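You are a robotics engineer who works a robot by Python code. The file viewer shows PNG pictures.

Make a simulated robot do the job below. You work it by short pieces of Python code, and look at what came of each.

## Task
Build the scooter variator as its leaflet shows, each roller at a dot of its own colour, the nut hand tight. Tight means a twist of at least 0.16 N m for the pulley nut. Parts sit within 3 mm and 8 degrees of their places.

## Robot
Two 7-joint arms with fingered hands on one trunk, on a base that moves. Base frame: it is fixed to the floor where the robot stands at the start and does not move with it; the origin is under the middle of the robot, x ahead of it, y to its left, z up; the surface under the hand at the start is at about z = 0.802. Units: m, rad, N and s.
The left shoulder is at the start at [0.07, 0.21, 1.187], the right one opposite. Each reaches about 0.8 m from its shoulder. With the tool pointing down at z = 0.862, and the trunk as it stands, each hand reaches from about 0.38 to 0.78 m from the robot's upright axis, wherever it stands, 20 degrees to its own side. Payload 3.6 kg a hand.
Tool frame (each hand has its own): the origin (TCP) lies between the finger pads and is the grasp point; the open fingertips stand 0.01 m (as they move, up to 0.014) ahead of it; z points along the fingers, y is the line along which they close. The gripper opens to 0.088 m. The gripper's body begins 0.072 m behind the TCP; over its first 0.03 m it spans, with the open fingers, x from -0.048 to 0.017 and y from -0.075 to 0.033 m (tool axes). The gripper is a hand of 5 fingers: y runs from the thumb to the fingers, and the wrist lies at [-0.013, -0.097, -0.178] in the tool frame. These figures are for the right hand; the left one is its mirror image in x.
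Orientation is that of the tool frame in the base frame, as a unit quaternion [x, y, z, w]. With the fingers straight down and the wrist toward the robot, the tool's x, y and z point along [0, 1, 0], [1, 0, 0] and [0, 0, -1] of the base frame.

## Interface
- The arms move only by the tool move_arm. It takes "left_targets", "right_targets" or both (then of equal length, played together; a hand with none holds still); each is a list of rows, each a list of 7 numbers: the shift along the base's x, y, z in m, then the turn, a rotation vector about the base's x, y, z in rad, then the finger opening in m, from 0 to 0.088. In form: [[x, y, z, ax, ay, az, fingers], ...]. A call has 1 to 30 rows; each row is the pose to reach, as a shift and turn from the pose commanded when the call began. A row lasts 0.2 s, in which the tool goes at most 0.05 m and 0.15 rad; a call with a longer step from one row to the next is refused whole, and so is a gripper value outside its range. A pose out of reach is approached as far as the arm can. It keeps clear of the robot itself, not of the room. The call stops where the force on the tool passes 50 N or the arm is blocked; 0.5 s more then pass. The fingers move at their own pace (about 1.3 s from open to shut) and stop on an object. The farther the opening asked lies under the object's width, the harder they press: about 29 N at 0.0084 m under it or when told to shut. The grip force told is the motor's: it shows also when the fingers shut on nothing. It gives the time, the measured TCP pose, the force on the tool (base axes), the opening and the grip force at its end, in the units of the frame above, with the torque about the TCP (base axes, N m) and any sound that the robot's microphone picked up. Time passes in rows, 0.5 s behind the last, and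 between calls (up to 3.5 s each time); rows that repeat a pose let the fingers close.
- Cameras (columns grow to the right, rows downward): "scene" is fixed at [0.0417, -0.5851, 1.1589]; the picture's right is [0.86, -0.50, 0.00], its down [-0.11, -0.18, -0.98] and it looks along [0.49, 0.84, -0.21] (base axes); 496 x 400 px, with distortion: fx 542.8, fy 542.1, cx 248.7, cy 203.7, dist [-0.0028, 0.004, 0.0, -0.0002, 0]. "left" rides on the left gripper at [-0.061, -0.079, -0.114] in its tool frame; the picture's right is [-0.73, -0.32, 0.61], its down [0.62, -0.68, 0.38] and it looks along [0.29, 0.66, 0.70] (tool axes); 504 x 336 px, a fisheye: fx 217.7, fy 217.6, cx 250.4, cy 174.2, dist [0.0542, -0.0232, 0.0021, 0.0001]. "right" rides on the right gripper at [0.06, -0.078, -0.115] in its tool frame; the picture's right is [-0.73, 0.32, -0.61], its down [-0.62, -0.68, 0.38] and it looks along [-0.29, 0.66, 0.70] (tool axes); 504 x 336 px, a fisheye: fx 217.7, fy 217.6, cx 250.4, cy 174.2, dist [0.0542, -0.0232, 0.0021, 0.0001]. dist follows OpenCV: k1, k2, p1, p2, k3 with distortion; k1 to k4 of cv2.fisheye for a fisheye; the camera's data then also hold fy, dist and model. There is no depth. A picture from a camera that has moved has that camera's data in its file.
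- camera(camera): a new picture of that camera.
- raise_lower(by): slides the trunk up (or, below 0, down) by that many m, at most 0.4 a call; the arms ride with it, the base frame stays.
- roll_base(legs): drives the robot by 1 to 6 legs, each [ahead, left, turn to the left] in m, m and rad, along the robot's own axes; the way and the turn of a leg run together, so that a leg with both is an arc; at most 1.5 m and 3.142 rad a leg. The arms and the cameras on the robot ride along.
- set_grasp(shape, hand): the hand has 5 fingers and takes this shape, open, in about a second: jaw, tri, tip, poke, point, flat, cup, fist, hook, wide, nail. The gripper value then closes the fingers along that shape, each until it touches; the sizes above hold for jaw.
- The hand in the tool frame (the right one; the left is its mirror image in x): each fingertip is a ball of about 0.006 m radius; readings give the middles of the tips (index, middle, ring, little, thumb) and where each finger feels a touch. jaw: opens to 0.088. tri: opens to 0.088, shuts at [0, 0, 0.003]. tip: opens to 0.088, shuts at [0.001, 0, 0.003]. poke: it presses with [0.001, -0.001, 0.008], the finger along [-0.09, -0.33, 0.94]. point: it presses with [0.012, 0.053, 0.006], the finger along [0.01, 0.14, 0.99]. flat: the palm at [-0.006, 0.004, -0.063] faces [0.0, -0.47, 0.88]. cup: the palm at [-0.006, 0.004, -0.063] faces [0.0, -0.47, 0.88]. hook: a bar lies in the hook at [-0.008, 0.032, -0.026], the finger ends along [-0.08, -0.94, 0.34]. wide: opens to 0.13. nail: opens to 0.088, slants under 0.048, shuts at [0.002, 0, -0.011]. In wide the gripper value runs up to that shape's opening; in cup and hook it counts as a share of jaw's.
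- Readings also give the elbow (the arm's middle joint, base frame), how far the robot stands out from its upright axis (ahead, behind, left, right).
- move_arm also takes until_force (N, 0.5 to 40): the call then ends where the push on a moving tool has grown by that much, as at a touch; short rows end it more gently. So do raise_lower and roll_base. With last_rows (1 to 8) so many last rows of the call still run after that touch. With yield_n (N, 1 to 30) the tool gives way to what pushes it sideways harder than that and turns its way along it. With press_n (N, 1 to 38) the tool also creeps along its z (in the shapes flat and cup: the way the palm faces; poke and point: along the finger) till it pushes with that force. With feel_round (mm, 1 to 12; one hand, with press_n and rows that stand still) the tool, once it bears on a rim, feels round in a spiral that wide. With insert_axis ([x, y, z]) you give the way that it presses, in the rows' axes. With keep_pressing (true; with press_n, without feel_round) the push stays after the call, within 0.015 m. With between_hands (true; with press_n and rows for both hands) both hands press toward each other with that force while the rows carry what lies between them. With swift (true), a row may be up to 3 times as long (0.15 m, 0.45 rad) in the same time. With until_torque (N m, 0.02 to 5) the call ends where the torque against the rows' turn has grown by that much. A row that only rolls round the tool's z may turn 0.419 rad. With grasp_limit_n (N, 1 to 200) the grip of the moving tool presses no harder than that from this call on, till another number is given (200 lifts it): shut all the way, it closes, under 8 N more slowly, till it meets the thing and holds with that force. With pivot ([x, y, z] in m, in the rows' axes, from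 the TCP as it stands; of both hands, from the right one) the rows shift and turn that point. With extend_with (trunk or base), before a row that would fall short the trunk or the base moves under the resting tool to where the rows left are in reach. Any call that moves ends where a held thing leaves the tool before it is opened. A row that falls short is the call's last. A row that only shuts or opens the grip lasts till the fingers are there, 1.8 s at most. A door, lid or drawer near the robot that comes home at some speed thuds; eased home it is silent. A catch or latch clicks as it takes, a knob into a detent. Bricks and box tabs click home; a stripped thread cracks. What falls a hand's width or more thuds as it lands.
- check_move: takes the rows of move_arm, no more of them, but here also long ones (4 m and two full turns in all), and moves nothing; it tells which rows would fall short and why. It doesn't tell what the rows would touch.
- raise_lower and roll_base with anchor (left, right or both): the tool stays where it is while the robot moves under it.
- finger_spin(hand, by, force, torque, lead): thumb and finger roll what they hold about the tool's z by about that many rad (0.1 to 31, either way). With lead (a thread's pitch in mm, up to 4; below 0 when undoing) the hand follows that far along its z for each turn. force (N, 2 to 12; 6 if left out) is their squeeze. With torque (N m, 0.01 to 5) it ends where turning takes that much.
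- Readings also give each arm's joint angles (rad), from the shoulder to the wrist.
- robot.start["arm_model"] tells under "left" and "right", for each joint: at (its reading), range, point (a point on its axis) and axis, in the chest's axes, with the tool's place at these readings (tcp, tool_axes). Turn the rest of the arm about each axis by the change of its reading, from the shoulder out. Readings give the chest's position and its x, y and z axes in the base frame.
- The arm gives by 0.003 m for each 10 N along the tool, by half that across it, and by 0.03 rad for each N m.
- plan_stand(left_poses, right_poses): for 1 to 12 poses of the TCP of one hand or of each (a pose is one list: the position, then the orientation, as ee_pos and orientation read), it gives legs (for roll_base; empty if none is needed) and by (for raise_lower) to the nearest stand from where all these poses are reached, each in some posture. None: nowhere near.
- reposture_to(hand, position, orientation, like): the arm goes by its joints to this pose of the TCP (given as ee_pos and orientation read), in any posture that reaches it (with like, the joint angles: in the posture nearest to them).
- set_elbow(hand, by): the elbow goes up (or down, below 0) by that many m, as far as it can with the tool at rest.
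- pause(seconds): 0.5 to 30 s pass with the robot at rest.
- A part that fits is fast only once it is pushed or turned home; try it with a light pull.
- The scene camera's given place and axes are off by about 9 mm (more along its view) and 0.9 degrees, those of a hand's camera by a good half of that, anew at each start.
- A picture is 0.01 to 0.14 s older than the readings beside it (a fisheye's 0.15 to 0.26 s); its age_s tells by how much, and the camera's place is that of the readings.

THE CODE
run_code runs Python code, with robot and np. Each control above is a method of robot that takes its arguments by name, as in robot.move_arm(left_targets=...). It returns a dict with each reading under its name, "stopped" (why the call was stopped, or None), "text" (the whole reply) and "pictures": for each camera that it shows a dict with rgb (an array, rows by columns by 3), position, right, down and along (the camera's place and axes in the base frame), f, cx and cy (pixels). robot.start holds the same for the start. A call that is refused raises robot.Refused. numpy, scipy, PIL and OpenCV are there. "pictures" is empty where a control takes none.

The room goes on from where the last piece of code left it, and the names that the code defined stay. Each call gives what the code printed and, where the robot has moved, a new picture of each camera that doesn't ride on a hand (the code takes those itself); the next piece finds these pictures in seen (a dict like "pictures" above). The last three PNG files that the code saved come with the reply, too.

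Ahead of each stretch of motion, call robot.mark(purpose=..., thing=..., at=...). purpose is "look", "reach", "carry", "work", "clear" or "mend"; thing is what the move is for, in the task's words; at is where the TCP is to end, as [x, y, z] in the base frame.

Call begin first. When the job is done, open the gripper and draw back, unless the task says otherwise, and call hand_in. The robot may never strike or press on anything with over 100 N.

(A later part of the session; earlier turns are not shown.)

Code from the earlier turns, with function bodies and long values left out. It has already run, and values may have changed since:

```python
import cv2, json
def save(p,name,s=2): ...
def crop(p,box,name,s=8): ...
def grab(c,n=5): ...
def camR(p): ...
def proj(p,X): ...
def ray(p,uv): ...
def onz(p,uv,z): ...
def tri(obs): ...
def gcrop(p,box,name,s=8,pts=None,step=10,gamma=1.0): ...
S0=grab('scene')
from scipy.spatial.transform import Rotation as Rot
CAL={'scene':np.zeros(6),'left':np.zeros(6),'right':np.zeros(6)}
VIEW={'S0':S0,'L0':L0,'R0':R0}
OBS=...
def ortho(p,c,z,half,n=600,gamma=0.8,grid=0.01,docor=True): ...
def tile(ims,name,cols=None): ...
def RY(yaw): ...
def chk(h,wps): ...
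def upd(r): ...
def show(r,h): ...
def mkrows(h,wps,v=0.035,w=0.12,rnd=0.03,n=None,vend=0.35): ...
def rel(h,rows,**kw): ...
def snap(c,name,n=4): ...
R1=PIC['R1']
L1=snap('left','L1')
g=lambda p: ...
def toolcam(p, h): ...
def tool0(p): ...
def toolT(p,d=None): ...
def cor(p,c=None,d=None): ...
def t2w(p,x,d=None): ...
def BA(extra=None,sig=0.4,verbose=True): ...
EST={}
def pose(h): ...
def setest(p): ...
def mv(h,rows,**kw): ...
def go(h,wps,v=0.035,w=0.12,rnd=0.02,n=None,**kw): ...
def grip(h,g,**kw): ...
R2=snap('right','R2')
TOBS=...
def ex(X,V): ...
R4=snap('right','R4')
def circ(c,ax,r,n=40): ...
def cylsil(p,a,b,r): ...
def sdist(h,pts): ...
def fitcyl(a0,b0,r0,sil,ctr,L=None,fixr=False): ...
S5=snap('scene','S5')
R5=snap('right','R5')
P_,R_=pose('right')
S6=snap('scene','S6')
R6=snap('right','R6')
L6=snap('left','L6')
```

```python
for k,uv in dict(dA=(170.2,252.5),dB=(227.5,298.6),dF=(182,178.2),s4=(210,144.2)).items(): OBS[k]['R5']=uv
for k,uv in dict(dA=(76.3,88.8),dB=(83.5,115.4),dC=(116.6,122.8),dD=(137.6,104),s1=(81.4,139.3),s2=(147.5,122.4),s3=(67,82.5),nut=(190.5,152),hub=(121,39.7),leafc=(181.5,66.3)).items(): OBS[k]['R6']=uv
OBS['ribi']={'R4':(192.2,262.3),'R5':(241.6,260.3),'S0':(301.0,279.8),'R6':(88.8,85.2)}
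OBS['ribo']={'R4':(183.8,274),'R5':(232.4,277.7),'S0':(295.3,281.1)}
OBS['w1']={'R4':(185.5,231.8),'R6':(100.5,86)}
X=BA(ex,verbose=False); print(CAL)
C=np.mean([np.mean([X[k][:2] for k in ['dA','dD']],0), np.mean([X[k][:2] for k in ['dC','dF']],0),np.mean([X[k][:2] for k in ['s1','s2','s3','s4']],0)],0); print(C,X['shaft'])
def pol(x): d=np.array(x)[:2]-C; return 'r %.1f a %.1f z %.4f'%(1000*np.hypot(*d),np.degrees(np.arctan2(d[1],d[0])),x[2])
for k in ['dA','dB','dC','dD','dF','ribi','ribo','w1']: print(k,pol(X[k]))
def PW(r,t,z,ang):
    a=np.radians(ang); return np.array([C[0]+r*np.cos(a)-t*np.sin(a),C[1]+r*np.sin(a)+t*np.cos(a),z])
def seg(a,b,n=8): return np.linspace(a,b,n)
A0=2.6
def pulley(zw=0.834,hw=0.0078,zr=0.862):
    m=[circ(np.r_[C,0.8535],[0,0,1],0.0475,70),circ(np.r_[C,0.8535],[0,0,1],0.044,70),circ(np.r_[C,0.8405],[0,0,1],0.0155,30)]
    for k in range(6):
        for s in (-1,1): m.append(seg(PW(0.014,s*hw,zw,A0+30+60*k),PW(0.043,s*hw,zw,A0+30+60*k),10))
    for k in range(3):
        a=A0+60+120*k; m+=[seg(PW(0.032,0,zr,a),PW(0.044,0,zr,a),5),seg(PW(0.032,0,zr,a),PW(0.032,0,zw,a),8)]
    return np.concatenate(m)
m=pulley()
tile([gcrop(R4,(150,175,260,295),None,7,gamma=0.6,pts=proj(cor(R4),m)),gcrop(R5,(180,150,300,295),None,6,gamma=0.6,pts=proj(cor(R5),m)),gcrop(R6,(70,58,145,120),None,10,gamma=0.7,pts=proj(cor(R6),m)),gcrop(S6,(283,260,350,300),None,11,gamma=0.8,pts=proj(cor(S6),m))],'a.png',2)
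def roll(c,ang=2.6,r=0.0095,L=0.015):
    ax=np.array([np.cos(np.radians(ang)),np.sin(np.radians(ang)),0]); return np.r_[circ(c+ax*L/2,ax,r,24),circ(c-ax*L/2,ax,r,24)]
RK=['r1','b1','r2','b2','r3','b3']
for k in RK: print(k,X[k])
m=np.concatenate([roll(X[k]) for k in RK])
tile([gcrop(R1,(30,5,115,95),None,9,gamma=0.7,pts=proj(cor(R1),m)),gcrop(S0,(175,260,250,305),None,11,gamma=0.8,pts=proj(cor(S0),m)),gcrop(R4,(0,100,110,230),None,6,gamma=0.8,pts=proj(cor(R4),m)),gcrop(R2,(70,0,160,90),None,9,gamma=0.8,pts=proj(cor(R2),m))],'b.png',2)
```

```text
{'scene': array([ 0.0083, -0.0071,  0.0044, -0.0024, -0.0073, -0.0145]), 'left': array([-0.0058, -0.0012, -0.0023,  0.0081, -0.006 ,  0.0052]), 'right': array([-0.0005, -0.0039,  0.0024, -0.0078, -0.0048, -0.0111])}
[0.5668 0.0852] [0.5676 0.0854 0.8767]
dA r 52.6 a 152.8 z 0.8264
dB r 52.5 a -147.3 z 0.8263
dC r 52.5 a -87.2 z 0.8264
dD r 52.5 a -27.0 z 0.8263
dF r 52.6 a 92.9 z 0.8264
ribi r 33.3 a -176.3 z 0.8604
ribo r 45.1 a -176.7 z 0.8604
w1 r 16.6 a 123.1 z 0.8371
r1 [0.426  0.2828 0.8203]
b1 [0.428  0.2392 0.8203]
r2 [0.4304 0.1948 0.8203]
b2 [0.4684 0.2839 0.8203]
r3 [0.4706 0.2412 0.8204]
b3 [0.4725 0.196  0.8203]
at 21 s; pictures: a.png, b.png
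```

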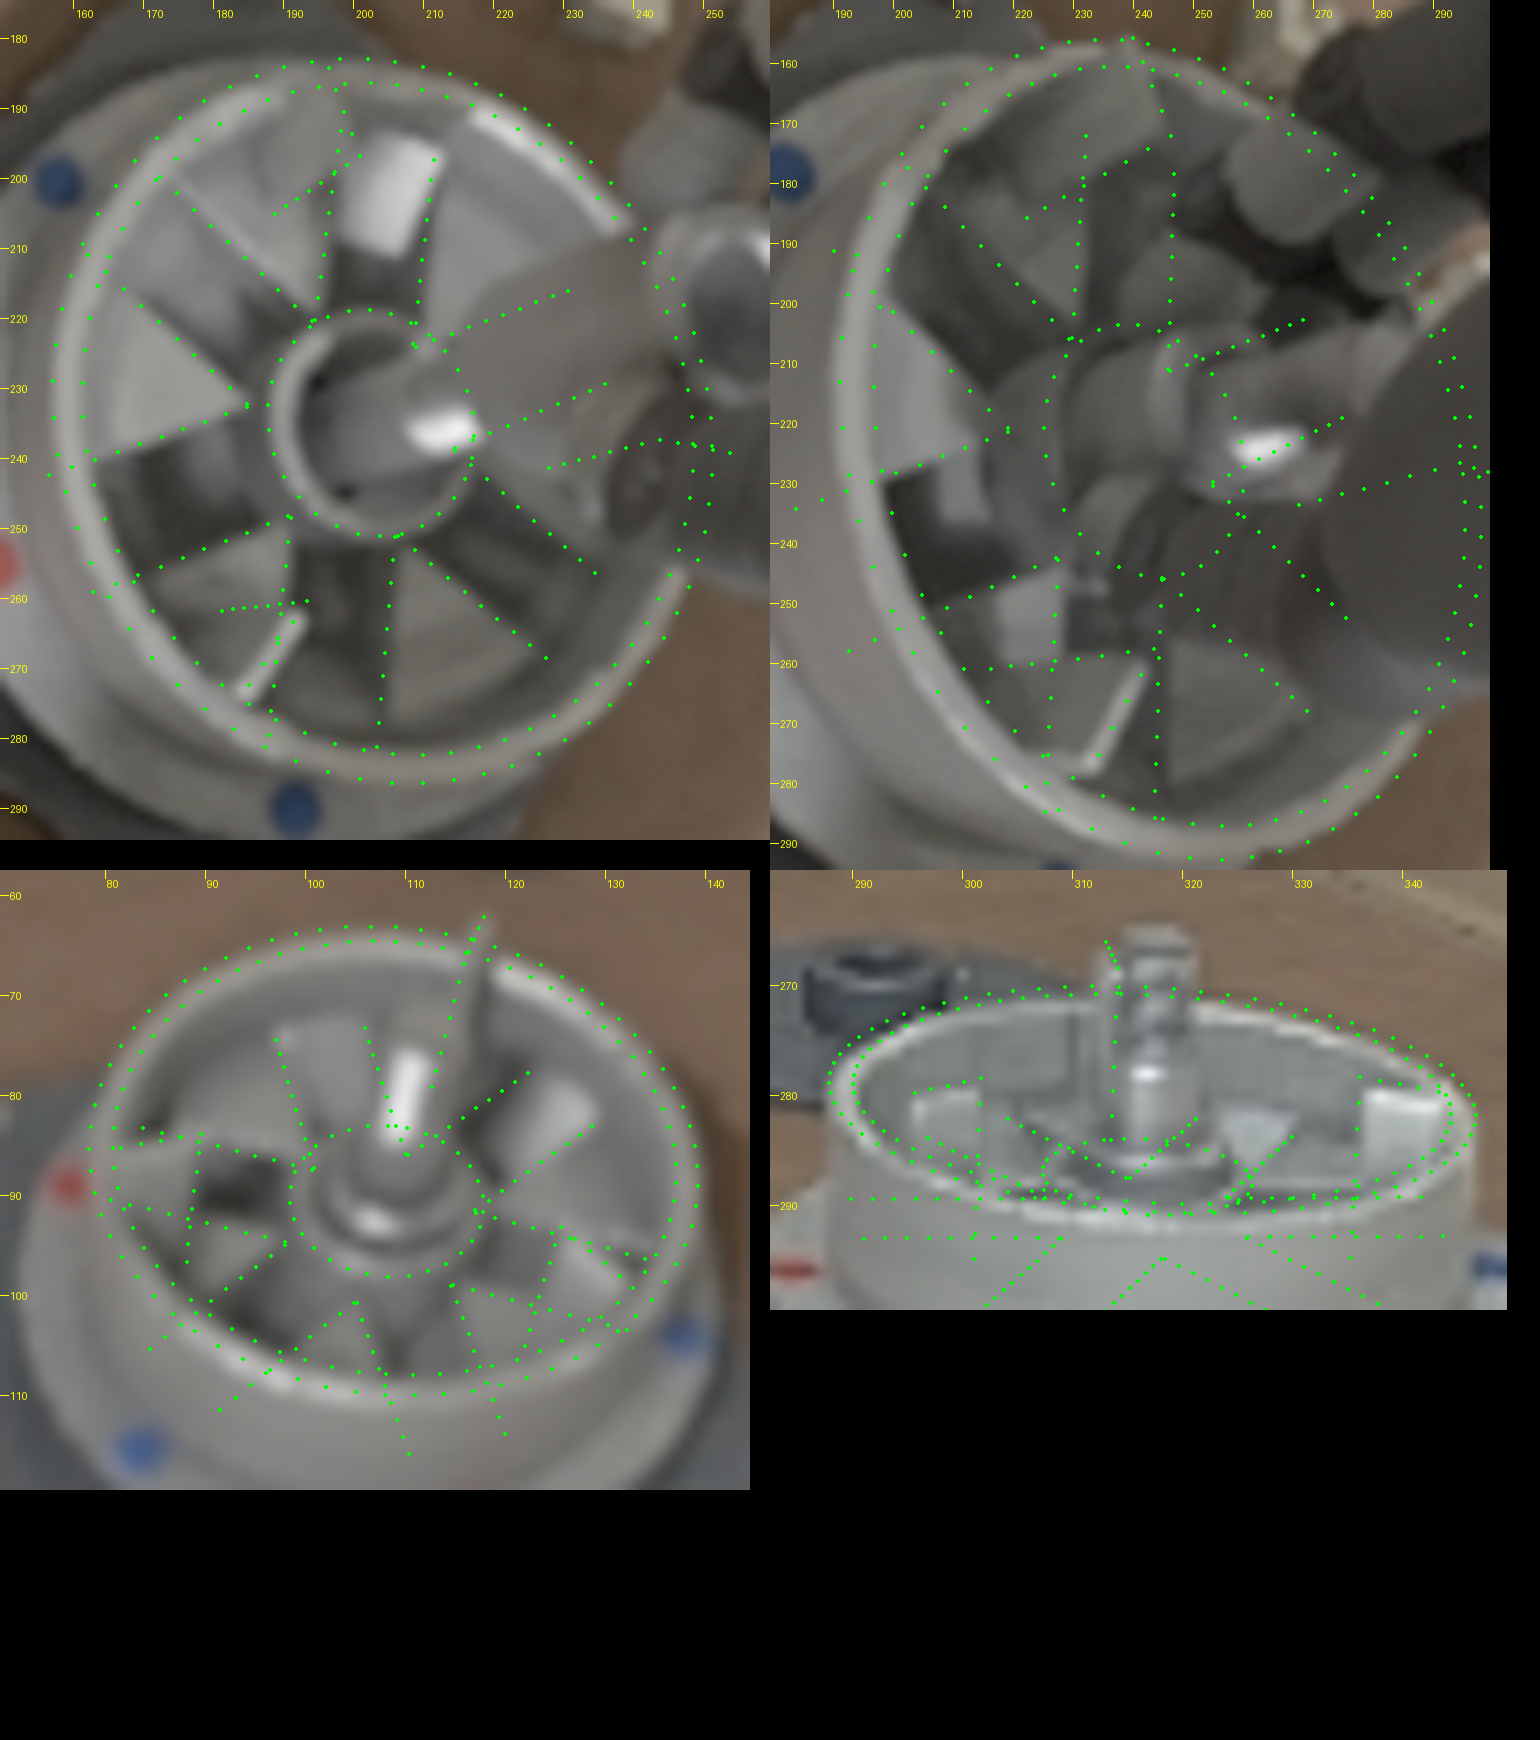

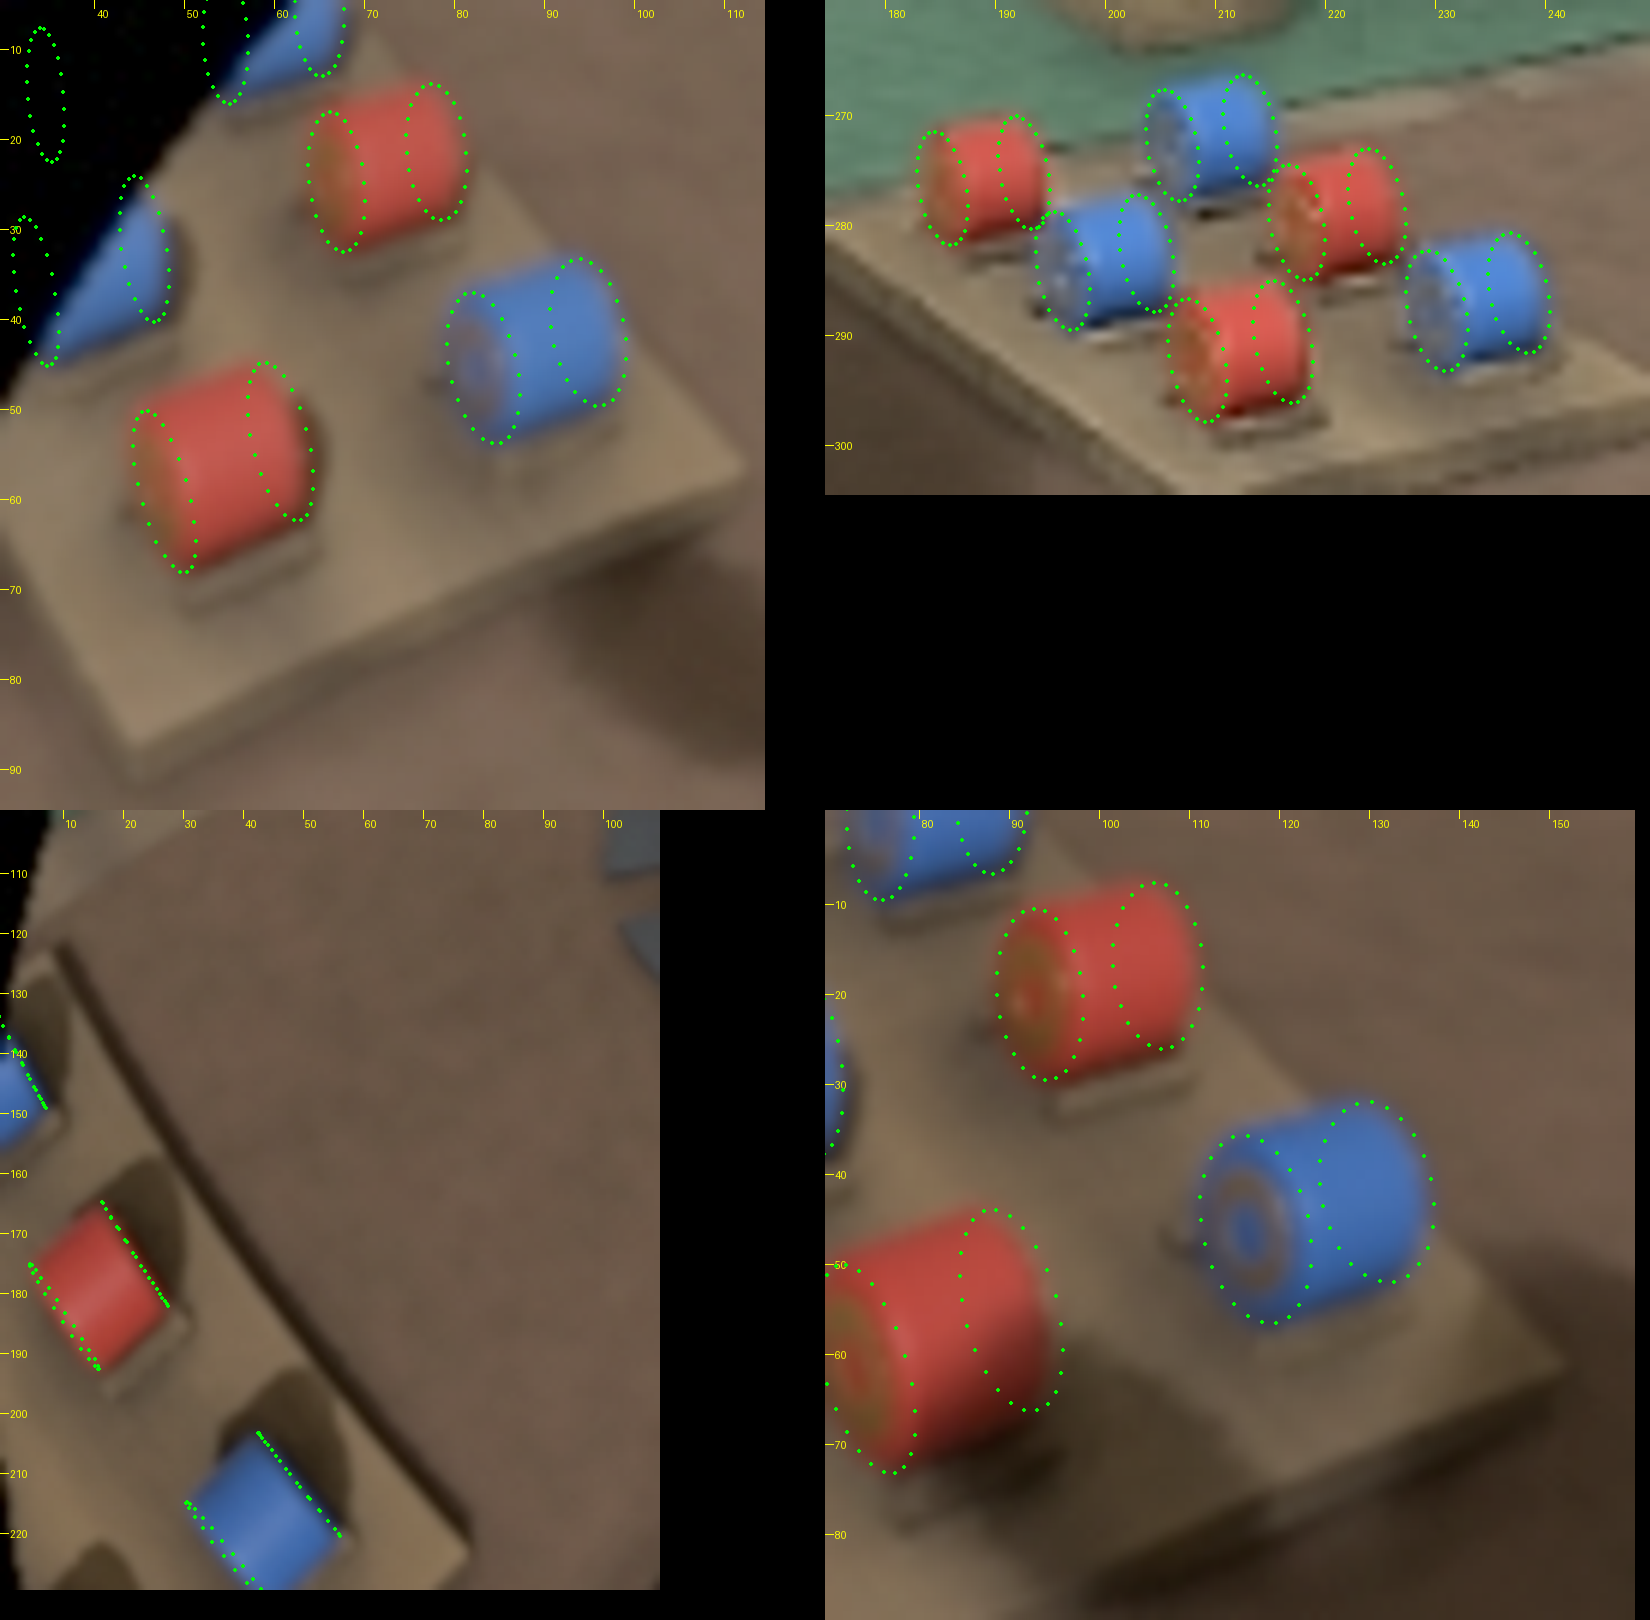

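```python
EST['left']=(np.array([0.3975,0.2856,1.0666]),Rot.from_matrix(toolT(L1)[1]))
robot.mark(purpose='reach',thing='red roller',at=[0.4304,0.1948,0.827])
r=upd(robot.set_grasp(shape='tip',hand='left')); show(r,'left')
r=go('left',[([0.428,0.205,0.93],2.6,0.032),([0.4304,0.1948,0.858],2.6,0.028)])
L7=snap('left','L7');S7=snap('scene','S7');R7=snap('right','R7')
save(L7,'a.png',3); gcrop(S7,(150,170,290,310),'b.png',8,gamma=0.7)
```

```text
left t 21.7 stop None pos [0.3975 0.2856 1.0666] yaw -0.1 z [-0.0006 -0.0024 -1.    ] F [-0.5, 0.8, -0.4] T [0.02, 0.02, 0.01] gap 0.0869 grip 0.0
    left_fingertips: [[-0.0011, 0.0497, 0.0022], [0.0071, -0.0029, -0.0376], [0.0202, -0.005, -0.0438], [0.0312, -0.0075, -0.0469], [-0.0001, -0.0493, 0.0006]]
   meas-cmd mm [-0.9 -0.1  3. ] rot [-0.     -0.      0.0027]
left t 24.6 stop None pos [0.4301 0.1948 0.8589] yaw 2.6 z [-0.  0. -1.] F [-0.5, -0.9, -0.5] T [-0.02, 0.03, -0.02] gap 0.026 grip 0.1
    left_fingertips: [[-0.0005, 0.0205, 0.0031], [0.0064, -0.0026, -0.0406], [0.0212, -0.0063, -0.0463], [0.0296, -0.0067, -0.0517], [-0.0011, -0.0209, 0.0031]]
    left joints allow a turn about the tool's z of: [4.189, -0.175]
at 25 s; pictures: scene, a.png, b.png
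```

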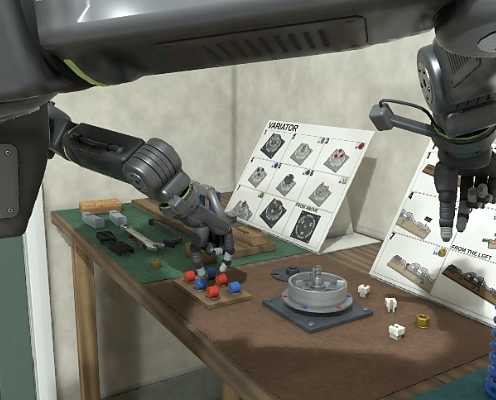

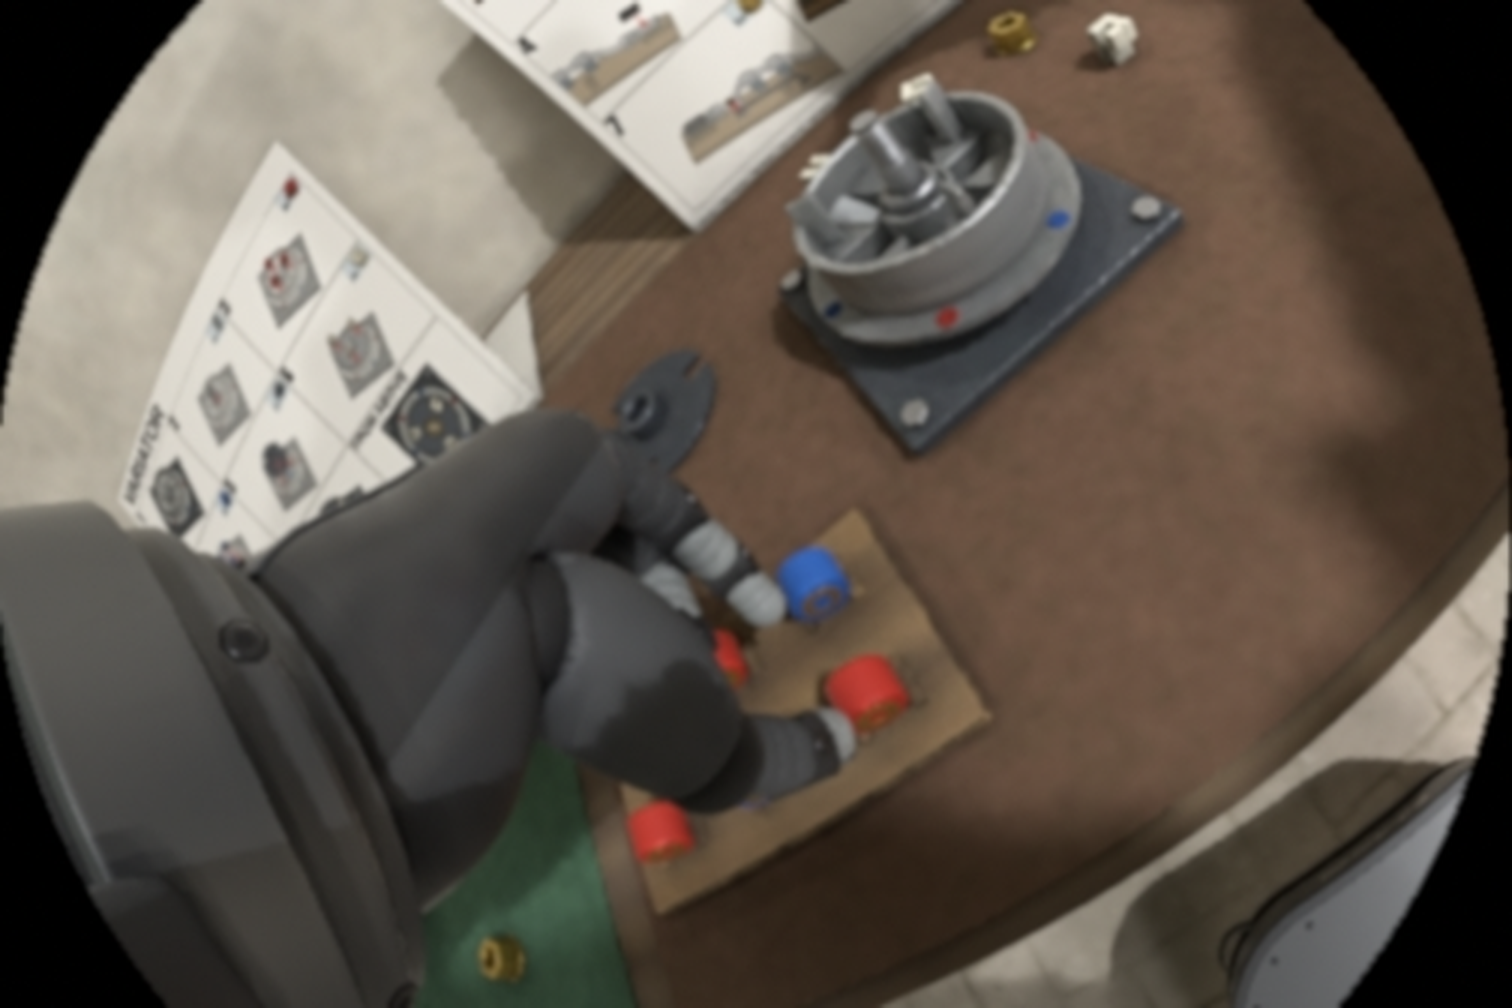

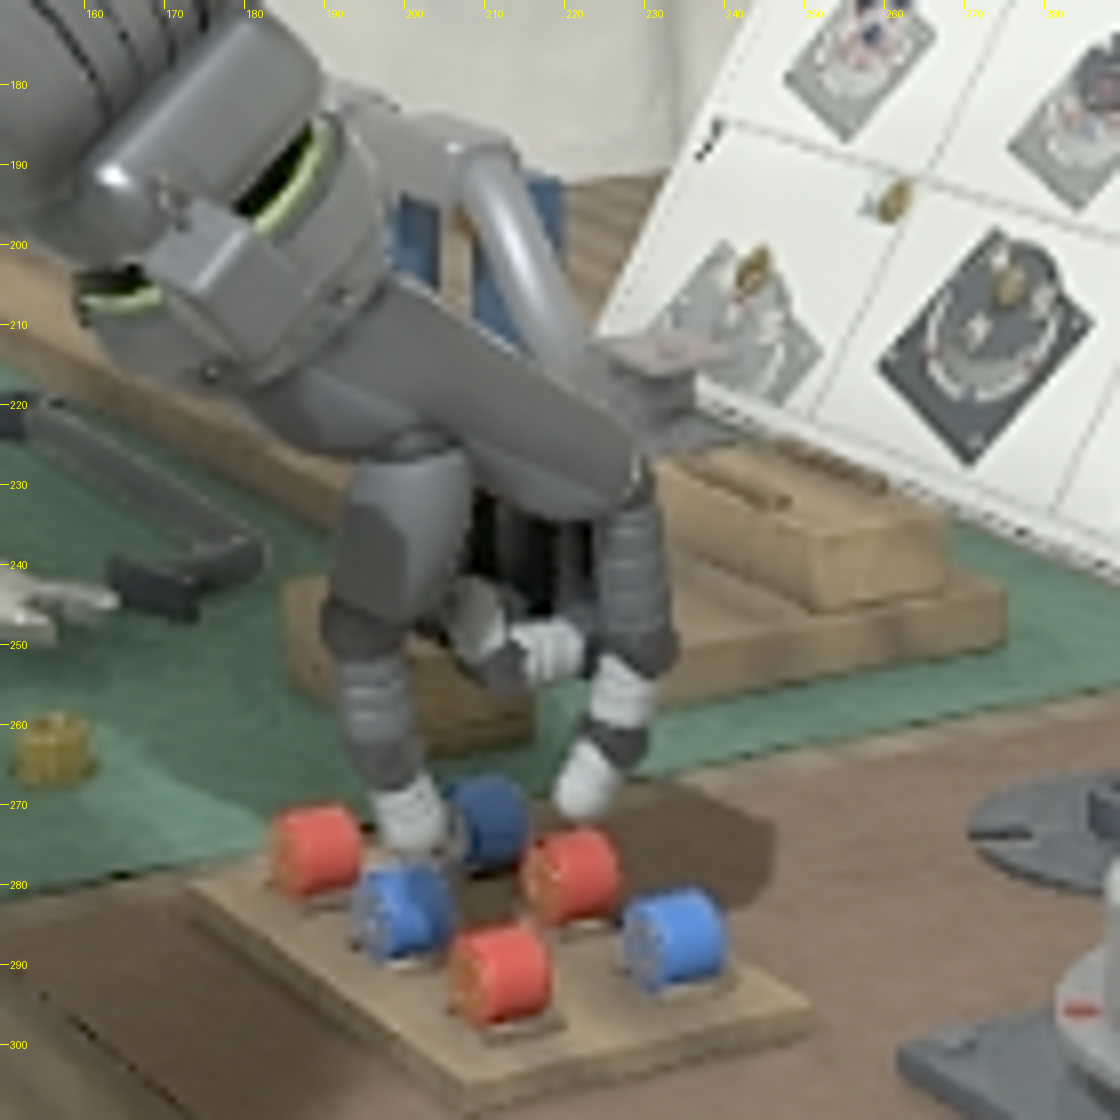

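```python
from skimage import measure
```

```text
Traceback (most recent call last):
  File "code22", line 2, in <module>
    from skimage import measure
ModuleNotFoundError: No module named 'skimage'
at 25 s; pictures: none, as the robot has not moved
```

```python
def chroma(p,col):
    a=p['rgb'].astype(np.float32)
    return (a[...,0]-0.5*(a[...,1]+a[...,2])) if col=='r' else (a[...,2]-0.5*(a[...,0]+a[...,1]))
def blob(p,uv,col,rad,up=6,frac=0.5):
    u0,v0=int(max(0,uv[0]-rad)),int(max(0,uv[1]-rad)); c=chroma(p,col)[v0:int(uv[1]+rad+1),u0:int(uv[0]+rad+1)]
    c=cv2.resize(c,None,fx=up,fy=up,interpolation=cv2.INTER_CUBIC)
    hi=np.percentile(c,97); lo=np.percentile(c,30); m=(c>lo+frac*(hi-lo)).astype(np.uint8)
    cs,_=cv2.findContours(m,cv2.RETR_EXTERNAL,cv2.CHAIN_APPROX_NONE)
    k=max(cs,key=lambda q:cv2.contourArea(q)/(1+np.sum(((q[:,0].mean(0)+.5)/up-.5+[u0,v0]-uv)**2)/rad**2*4)); hl=cv2.convexHull(k); M=cv2.moments(hl)
    f=lambda q:(np.array(q,float)+.5)/up-.5+[u0,v0]
    return f([M['m10']/M['m00'],M['m01']/M['m00']]),f(k[:,0])
DOT={'dA':'r','dB':'b','dC':'r','dD':'b','dF':'b'}
VIEW.update(L7=L7,S7=S7)
pts=[]
for k in ['dA','dB','dF']:
    uv=proj(cor(L7),X[k])[0]; c,_=blob(L7,uv,DOT[k],8); print(k,uv,c); OBS[k]['L7']=tuple(c); pts.append(c)
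for k in ['r2','b3','r1','s1','s3','s4','shaft','nut','hub','leafc']: print(k,proj(cor(L7),X[k])[0]); pts.append(proj(cor(L7),X[k])[0])
m=np.concatenate([roll(X[k],r=0.01) for k in RK]+[pts,t2w(L7,[[-0.0005,0.0205,0.0031],[-0.0011,-0.0209,0.0031]])[:0,:2]][0:0]); 
pts=np.r_[pts,proj(cor(L7),m),proj(cor(L7),t2w(L7,[[-0.0005,0.0205,0.0031],[-0.0011,-0.0209,0.0031]]))]
gcrop(L7,(195,0,405,165),'a.png',7,pts=pts,gamma=0.8);gcrop(L7,(195,160,340,310),'b.png',9,pts=pts,gamma=0.8)
```

```text
dA [314.0547 103.0685] [315.3481 105.3278]
dB [351.3269  70.7211] [352.409   72.7618]
dF [276.3117 100.7701] [277.0282 103.1248]
r2 [286.2598 227.6095]
b3 [268.4754 191.2073]
r1 [217.4249 274.1414]
s1 [380.8701  66.9651]
s3 [303.106  134.7714]
s4 [262.8894  91.1119]
shaft [286.4778  38.292 ]
nut [335.3302   6.0731]
hub [211.5426 133.6016]
leafc [231.3996  74.8212]
at 25 s; pictures: a.png, b.png
```

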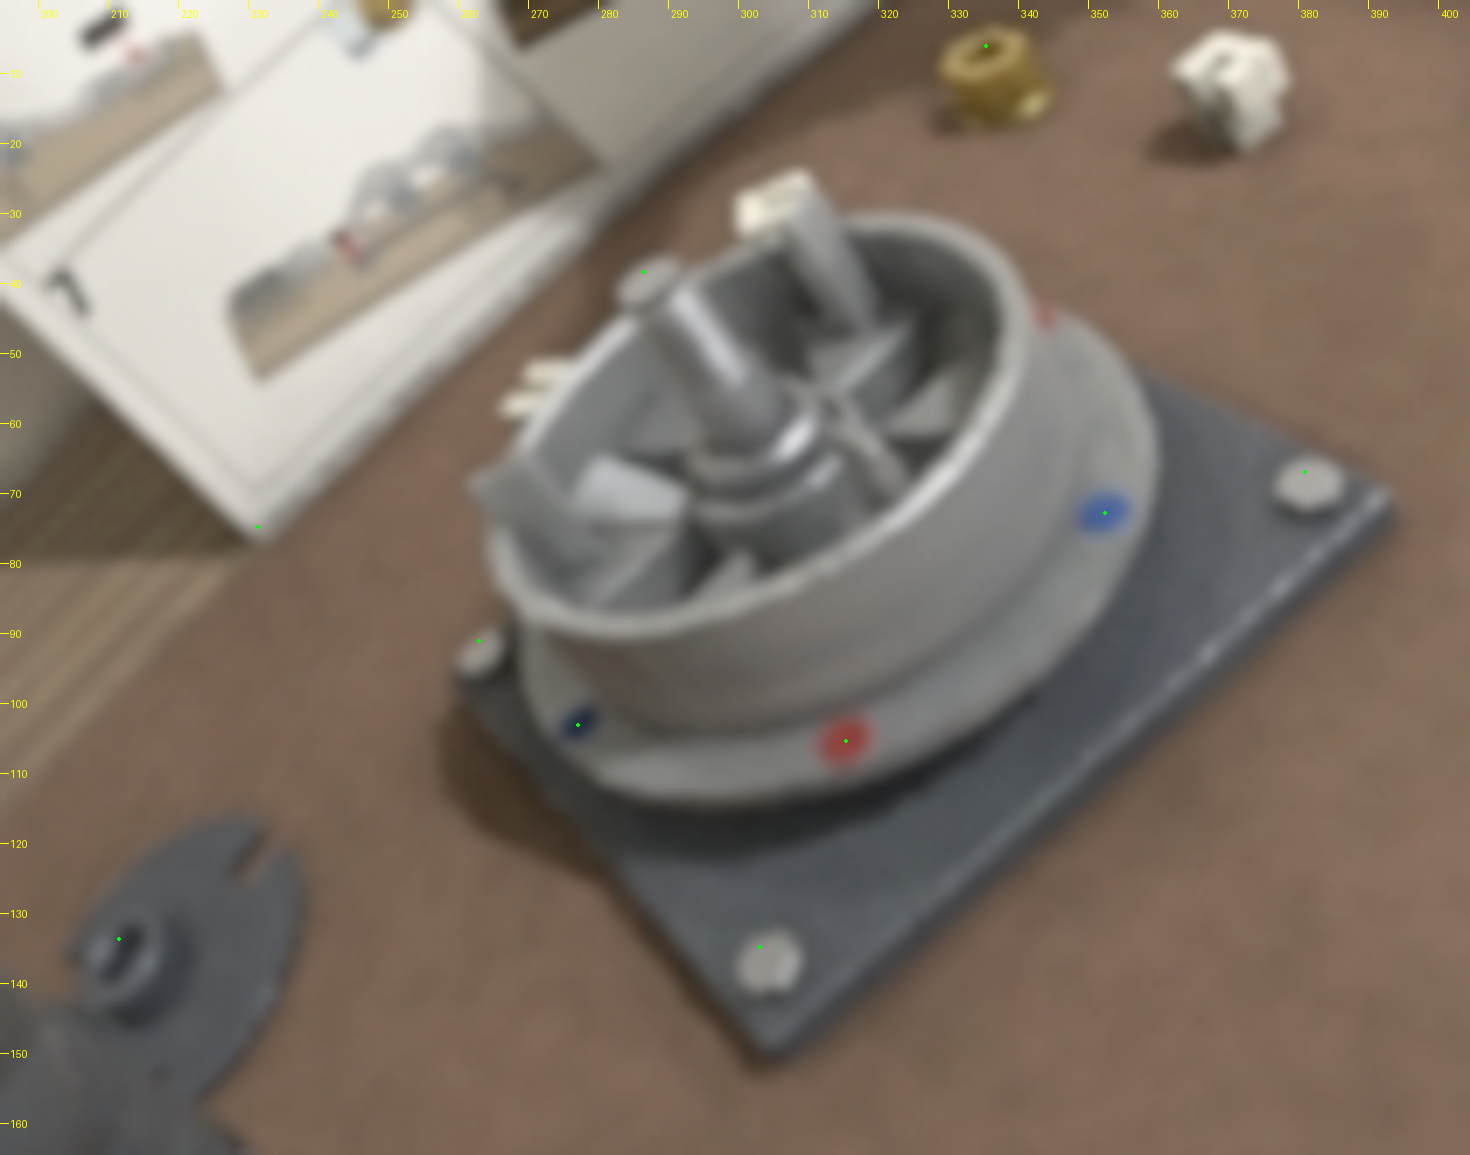

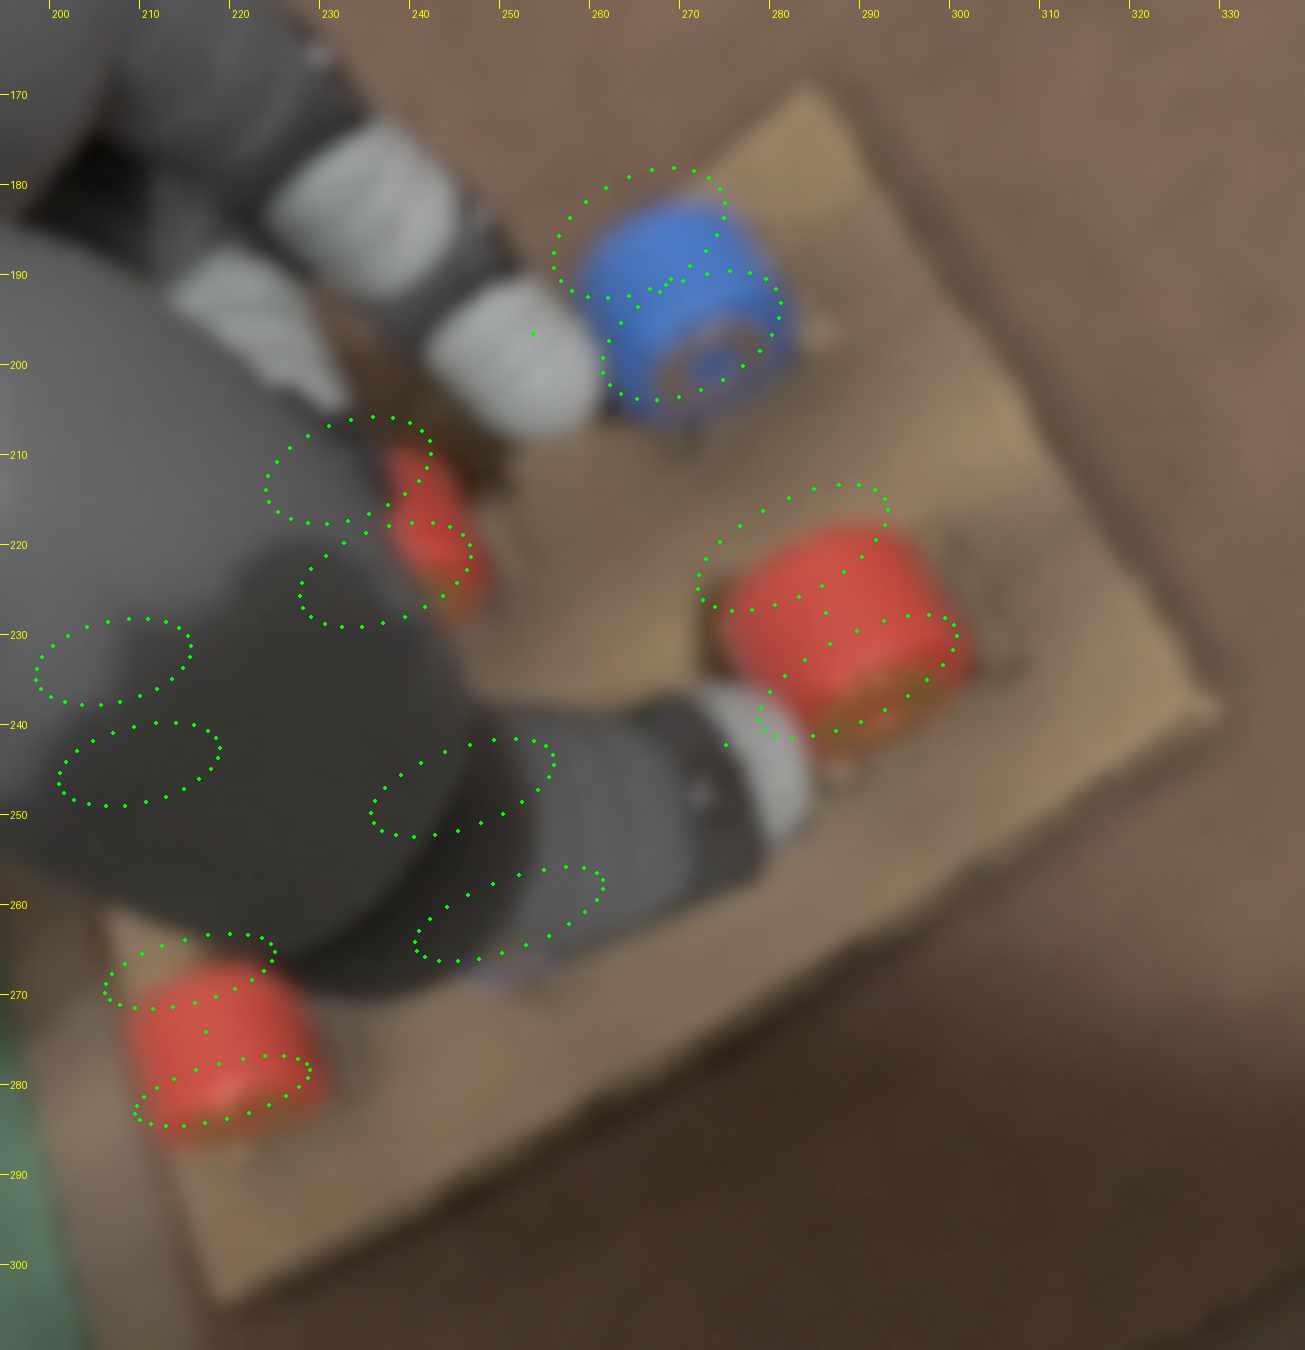

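```python
for k,uv in dict(s1=(381.4,68.5),s3=(304.4,136.9),s4=(263.2,92.6),shaft=(287.4,39.9),nut=(335.4,7),hub=(212,136),leafc=(231.6,77),r2=(288.7,230.8),b3=(270.6,194.4),r1=(219.4,276.8)).items(): OBS[k]['L7']=uv
TOBS+=[('L7','L7',[-0.0005,0.0200,0.0031],(254.3,200.8),0.8),('L7','L7',[-0.0005,-0.0205,0.0031],(277,245.5),1.5),('S7','L7',[-0.0005,0.0200,0.0031],(222.2,268.4),0.7),('S7','L7',[-0.0005,-0.0205,0.0031],(201.3,272.3),1.0)]
X=BA(ex)
C=np.mean([np.mean([X[k][:2] for k in ['dA','dD']],0), np.mean([X[k][:2] for k in ['dC','dF']],0),np.mean([X[k][:2] for k in ['s1','s2','s3','s4']],0)],0); print(C,X['shaft'])
m=np.concatenate([roll(X[k],r=0.01,L=0.0145) for k in RK])
gcrop(L7,(195,160,340,310),'b.png',9,pts=proj(cor(L7),m),gamma=0.8)
```

```text
cost 50.4880983038585 {'scene': array([ 0.0079, -0.0078,  0.0058, -0.0039, -0.0063, -0.0142]), 'left': array([-0.0067, -0.0038, -0.0017,  0.0073, -0.0042,  0.0113]), 'right': array([-0.0004, -0.004 ,  0.003 , -0.009 , -0.0053, -0.0112])}
L0 [-0.0007  0.0003  0.0001  0.0002  0.0003  0.0006] [0.3978 0.2857 1.0669]
R0 [-0.0005  0.0001 -0.0001 -0.0005  0.0015 -0.0001] [ 0.5511 -0.1409  1.1225]
R1 [-0.0004  0.0001 -0.0011  0.0004 -0.0003  0.0015] [ 0.4426 -0.0356  0.8741]
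L1 [ 0.0001  0.0001 -0.      0.0002 -0.0002  0.0002] [0.3968 0.2859 1.0661]
R2 [ 0.0005 -0.0007  0.0004 -0.0012  0.001   0.0002] [0.4397 0.0191 0.8348]
R4 [-0.0004  0.0003  0.      0.0004  0.0006  0.0002] [0.5666 0.0843 0.9136]
R5 [ 0.0005 -0.0003  0.0001  0.     -0.0009 -0.0003] [0.567  0.0871 0.8507]
R6 [ 0.0001 -0.     -0.0001 -0.0002  0.     -0.0011] [ 0.5715 -0.1622  1.0016]
L7 [ 0.0007  0.0001  0.0005  0.0004 -0.0007 -0.0019] [0.4299 0.1942 0.8605]
dA [0.5203 0.109  0.8259] {'S0': [-0.0, 0.0], 'R0': [-0.1, -0.2], 'L0': [0.3, 0.2], 'R1': [0.1, -0.1], 'R2': [-0.3, 0.0], 'R4': [0.0, -0.0], 'R5': [0.1, 0.1], 'R6': [0.1, 0.2], 'L7': [-0.1, 0.0]}
dB [0.5227 0.0565 0.8259] {'S0': [-0.0, 0.0], 'R0': [0.0, 0.1], 'L0': [0.3, 0.0], 'R1': [0.1, -0.0], 'R2': [-0.0, -0.2], 'R4': [-0.1, 0.0], 'R5': [0.1, -0.1], 'R6': [-0.2, 0.1], 'L7': [-0.0, -0.1]}
dC [0.5695 0.0325 0.8259] {'S0': [-0.0, -0.1], 'R0': [0.1, 0.0], 'R1': [-0.1, 0.0], 'R2': [0.0, -0.1], 'R6': [-0.1, 0.1]}
dD [0.6136 0.061  0.8259] {'S0': [0.1, -0.2], 'R0': [-0.2, -0.0], 'R6': [0.0, 0.2]}
s1 [0.5136 0.0263 0.8128] {'S0': [0.4, -0.1], 'R0': [0.1, -0.0], 'L0': [-0.2, 0.2], 'R1': [-0.0, 0.1], 'R4': [-0.0, -0.0], 'R6': [-0.0, -0.4], 'L7': [0.3, 0.1]}
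s2 [0.6251 0.0311 0.8127] {'S0': [0.2, -0.7], 'R0': [0.0, 0.1], 'R1': [-0.3, 0.2], 'R6': [-0.1, 0.0]}
s3 [0.5083 0.138  0.8128] {'S0': [-0.5, -0.8], 'R0': [0.2, -0.1], 'L0': [-0.1, -0.0], 'R1': [0.4, 0.3], 'R2': [0.1, 0.2], 'R4': [-0.2, 0.0], 'R6': [0.3, -0.0], 'L7': [0.0, 0.2]}
s4 [0.6208 0.1435 0.8128] {'R0': [-0.2, 0.1], 'L0': [-0.0, -0.0], 'R4': [-0.0, 0.0], 'R5': [0.2, -0.1], 'L7': [0.1, 0.3]}
sleeve [ 0.4483 -0.0322  0.8364] {'S0': [0.0, 0.2], 'R0': [-0.4, 0.0], 'L0': [-0.1, -0.4]}
nut [ 0.6766 -0.0405  0.816 ] {'S0': [-0.0, 0.1], 'R0': [0.1, 0.0], 'L0': [0.1, -0.1], 'R1': [-0.0, -0.2], 'R6': [-0.1, 0.0], 'L7': [-0.0, -0.0]}
hub [0.6276 0.2438 0.8144] {'S0': [-0.1, 0.2], 'R0': [-0.0, 0.1], 'L0': [-0.4, 0.2], 'R1': [0.4, -0.1], 'R6': [-0.3, -0.1], 'L7': [0.1, -0.1]}
shaft [0.5676 0.0849 0.8764] {'S0': [0.1, 0.1], 'L0': [0.1, -0.0], 'R1': [-0.2, 0.3], 'R2': [0.4, -0.5], 'L7': [-0.0, 0.2]}
leafc [0.7581 0.1714 0.8028] {'S0': [-0.5, 0.7], 'L0': [-0.2, -0.5], 'R0': [0.1, 0.1], 'R1': [-0.2, -1.0], 'R2': [-0.3, 0.4], 'R6': [0.3, 0.1], 'L7': [-0.1, -0.5]}
r1 [0.4269 0.2831 0.8196] {'S0': [0.1, -0.2], 'L0': [0.0, 0.1], 'L7': [0.0, 0.0]}
b1 [0.4288 0.2393 0.8196] {'S0': [-0.1, 0.0], 'L0': [-0.0, -0.1]}
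r2 [0.4308 0.1946 0.8196] {'S0': [-0.0, 0.3], 'L0': [0.2, -0.1], 'R1': [-0.2, -0.1], 'L7': [-0.2, -0.1]}
b2 [0.4693 0.2841 0.8196] {'S0': [0.2, -0.0], 'L0': [0.0, 0.2]}
r3 [0.4712 0.2412 0.8196] {'S0': [0.0, 0.1], 'L0': [-0.0, 0.0], 'R1': [-0.0, 0.0]}
b3 [0.4729 0.1958 0.8196] {'S0': [-0.1, 0.2], 'L0': [0.2, 0.0], 'R1': [-0.1, 0.0], 'L7': [-0.2, -0.2]}
sleeve2 [0.438  0.0206 0.8362] {'R1': [-0.1, -0.1], 'S1': [-0.1, 0.2], 'L1': [-0.1, 0.0], 'R2': [0.2, -0.0]}
dF [0.5643 0.1374 0.826 ] {'R2': [-0.0, 0.3], 'L0': [-0.3, 0.4], 'R4': [-0.1, -0.0], 'R5': [0.0, -0.0], 'L7': [0.1, -0.2]}
ribi [0.5338 0.0828 0.8599] {'R4': [0.1, -0.0], 'R5': [-0.1, 0.1], 'S0': [0.3, -0.2], 'R6': [-0.0, -0.0]}
ribo [0.522  0.0823 0.86  ] {'R4': [0.2, -0.0], 'R5': [-0.2, 0.0], 'S0': [0.0, -0.1]}
w1 [0.5579 0.0988 0.8367] {'R4': [-0.1, 0.1], 'R6': [0.2, -0.1]}
R1 [0.0075, 0.0288, 0.0028] [ 0.6 -0.9]
R1 [-0.0076, 0.0286, 0.0037] [-0.4  0.5]
S1 [0.0075, 0.0288, 0.0028] [ 0.4 -0.4]
S1 [-0.0076, 0.0286, 0.0037] [-0.4  0.3]
S1 [0.0003, -0.0294, 0.0028] [-0.5 -0.2]
R2 [0.0075, 0.0275, 0.0029] [ 0.1 -0.1]
R2 [-0.0076, 0.0286, 0.0037] [-0.4 -0.5]
S2 [0.0075, 0.0275, 0.0029] [-0.2 -0.7]
S2 [-0.0076, 0.0286, 0.0037] [ 0.1 -0.6]
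S2 [-0.0002, -0.0277, 0.0036] [0.1 0.1]
L7 [-0.0005, 0.02, 0.0031] [ 0.7 -0.4]
L7 [-0.0005, -0.0205, 0.0031] [-1.3  0.3]
S7 [-0.0005, 0.02, 0.0031] [0.1 0.2]
S7 [-0.0005, -0.0205, 0.0031] [-0.3  0.4]
[0.5669 0.0849] [0.5676 0.0849 0.8764]
at 25 s; pictures: b.png
```

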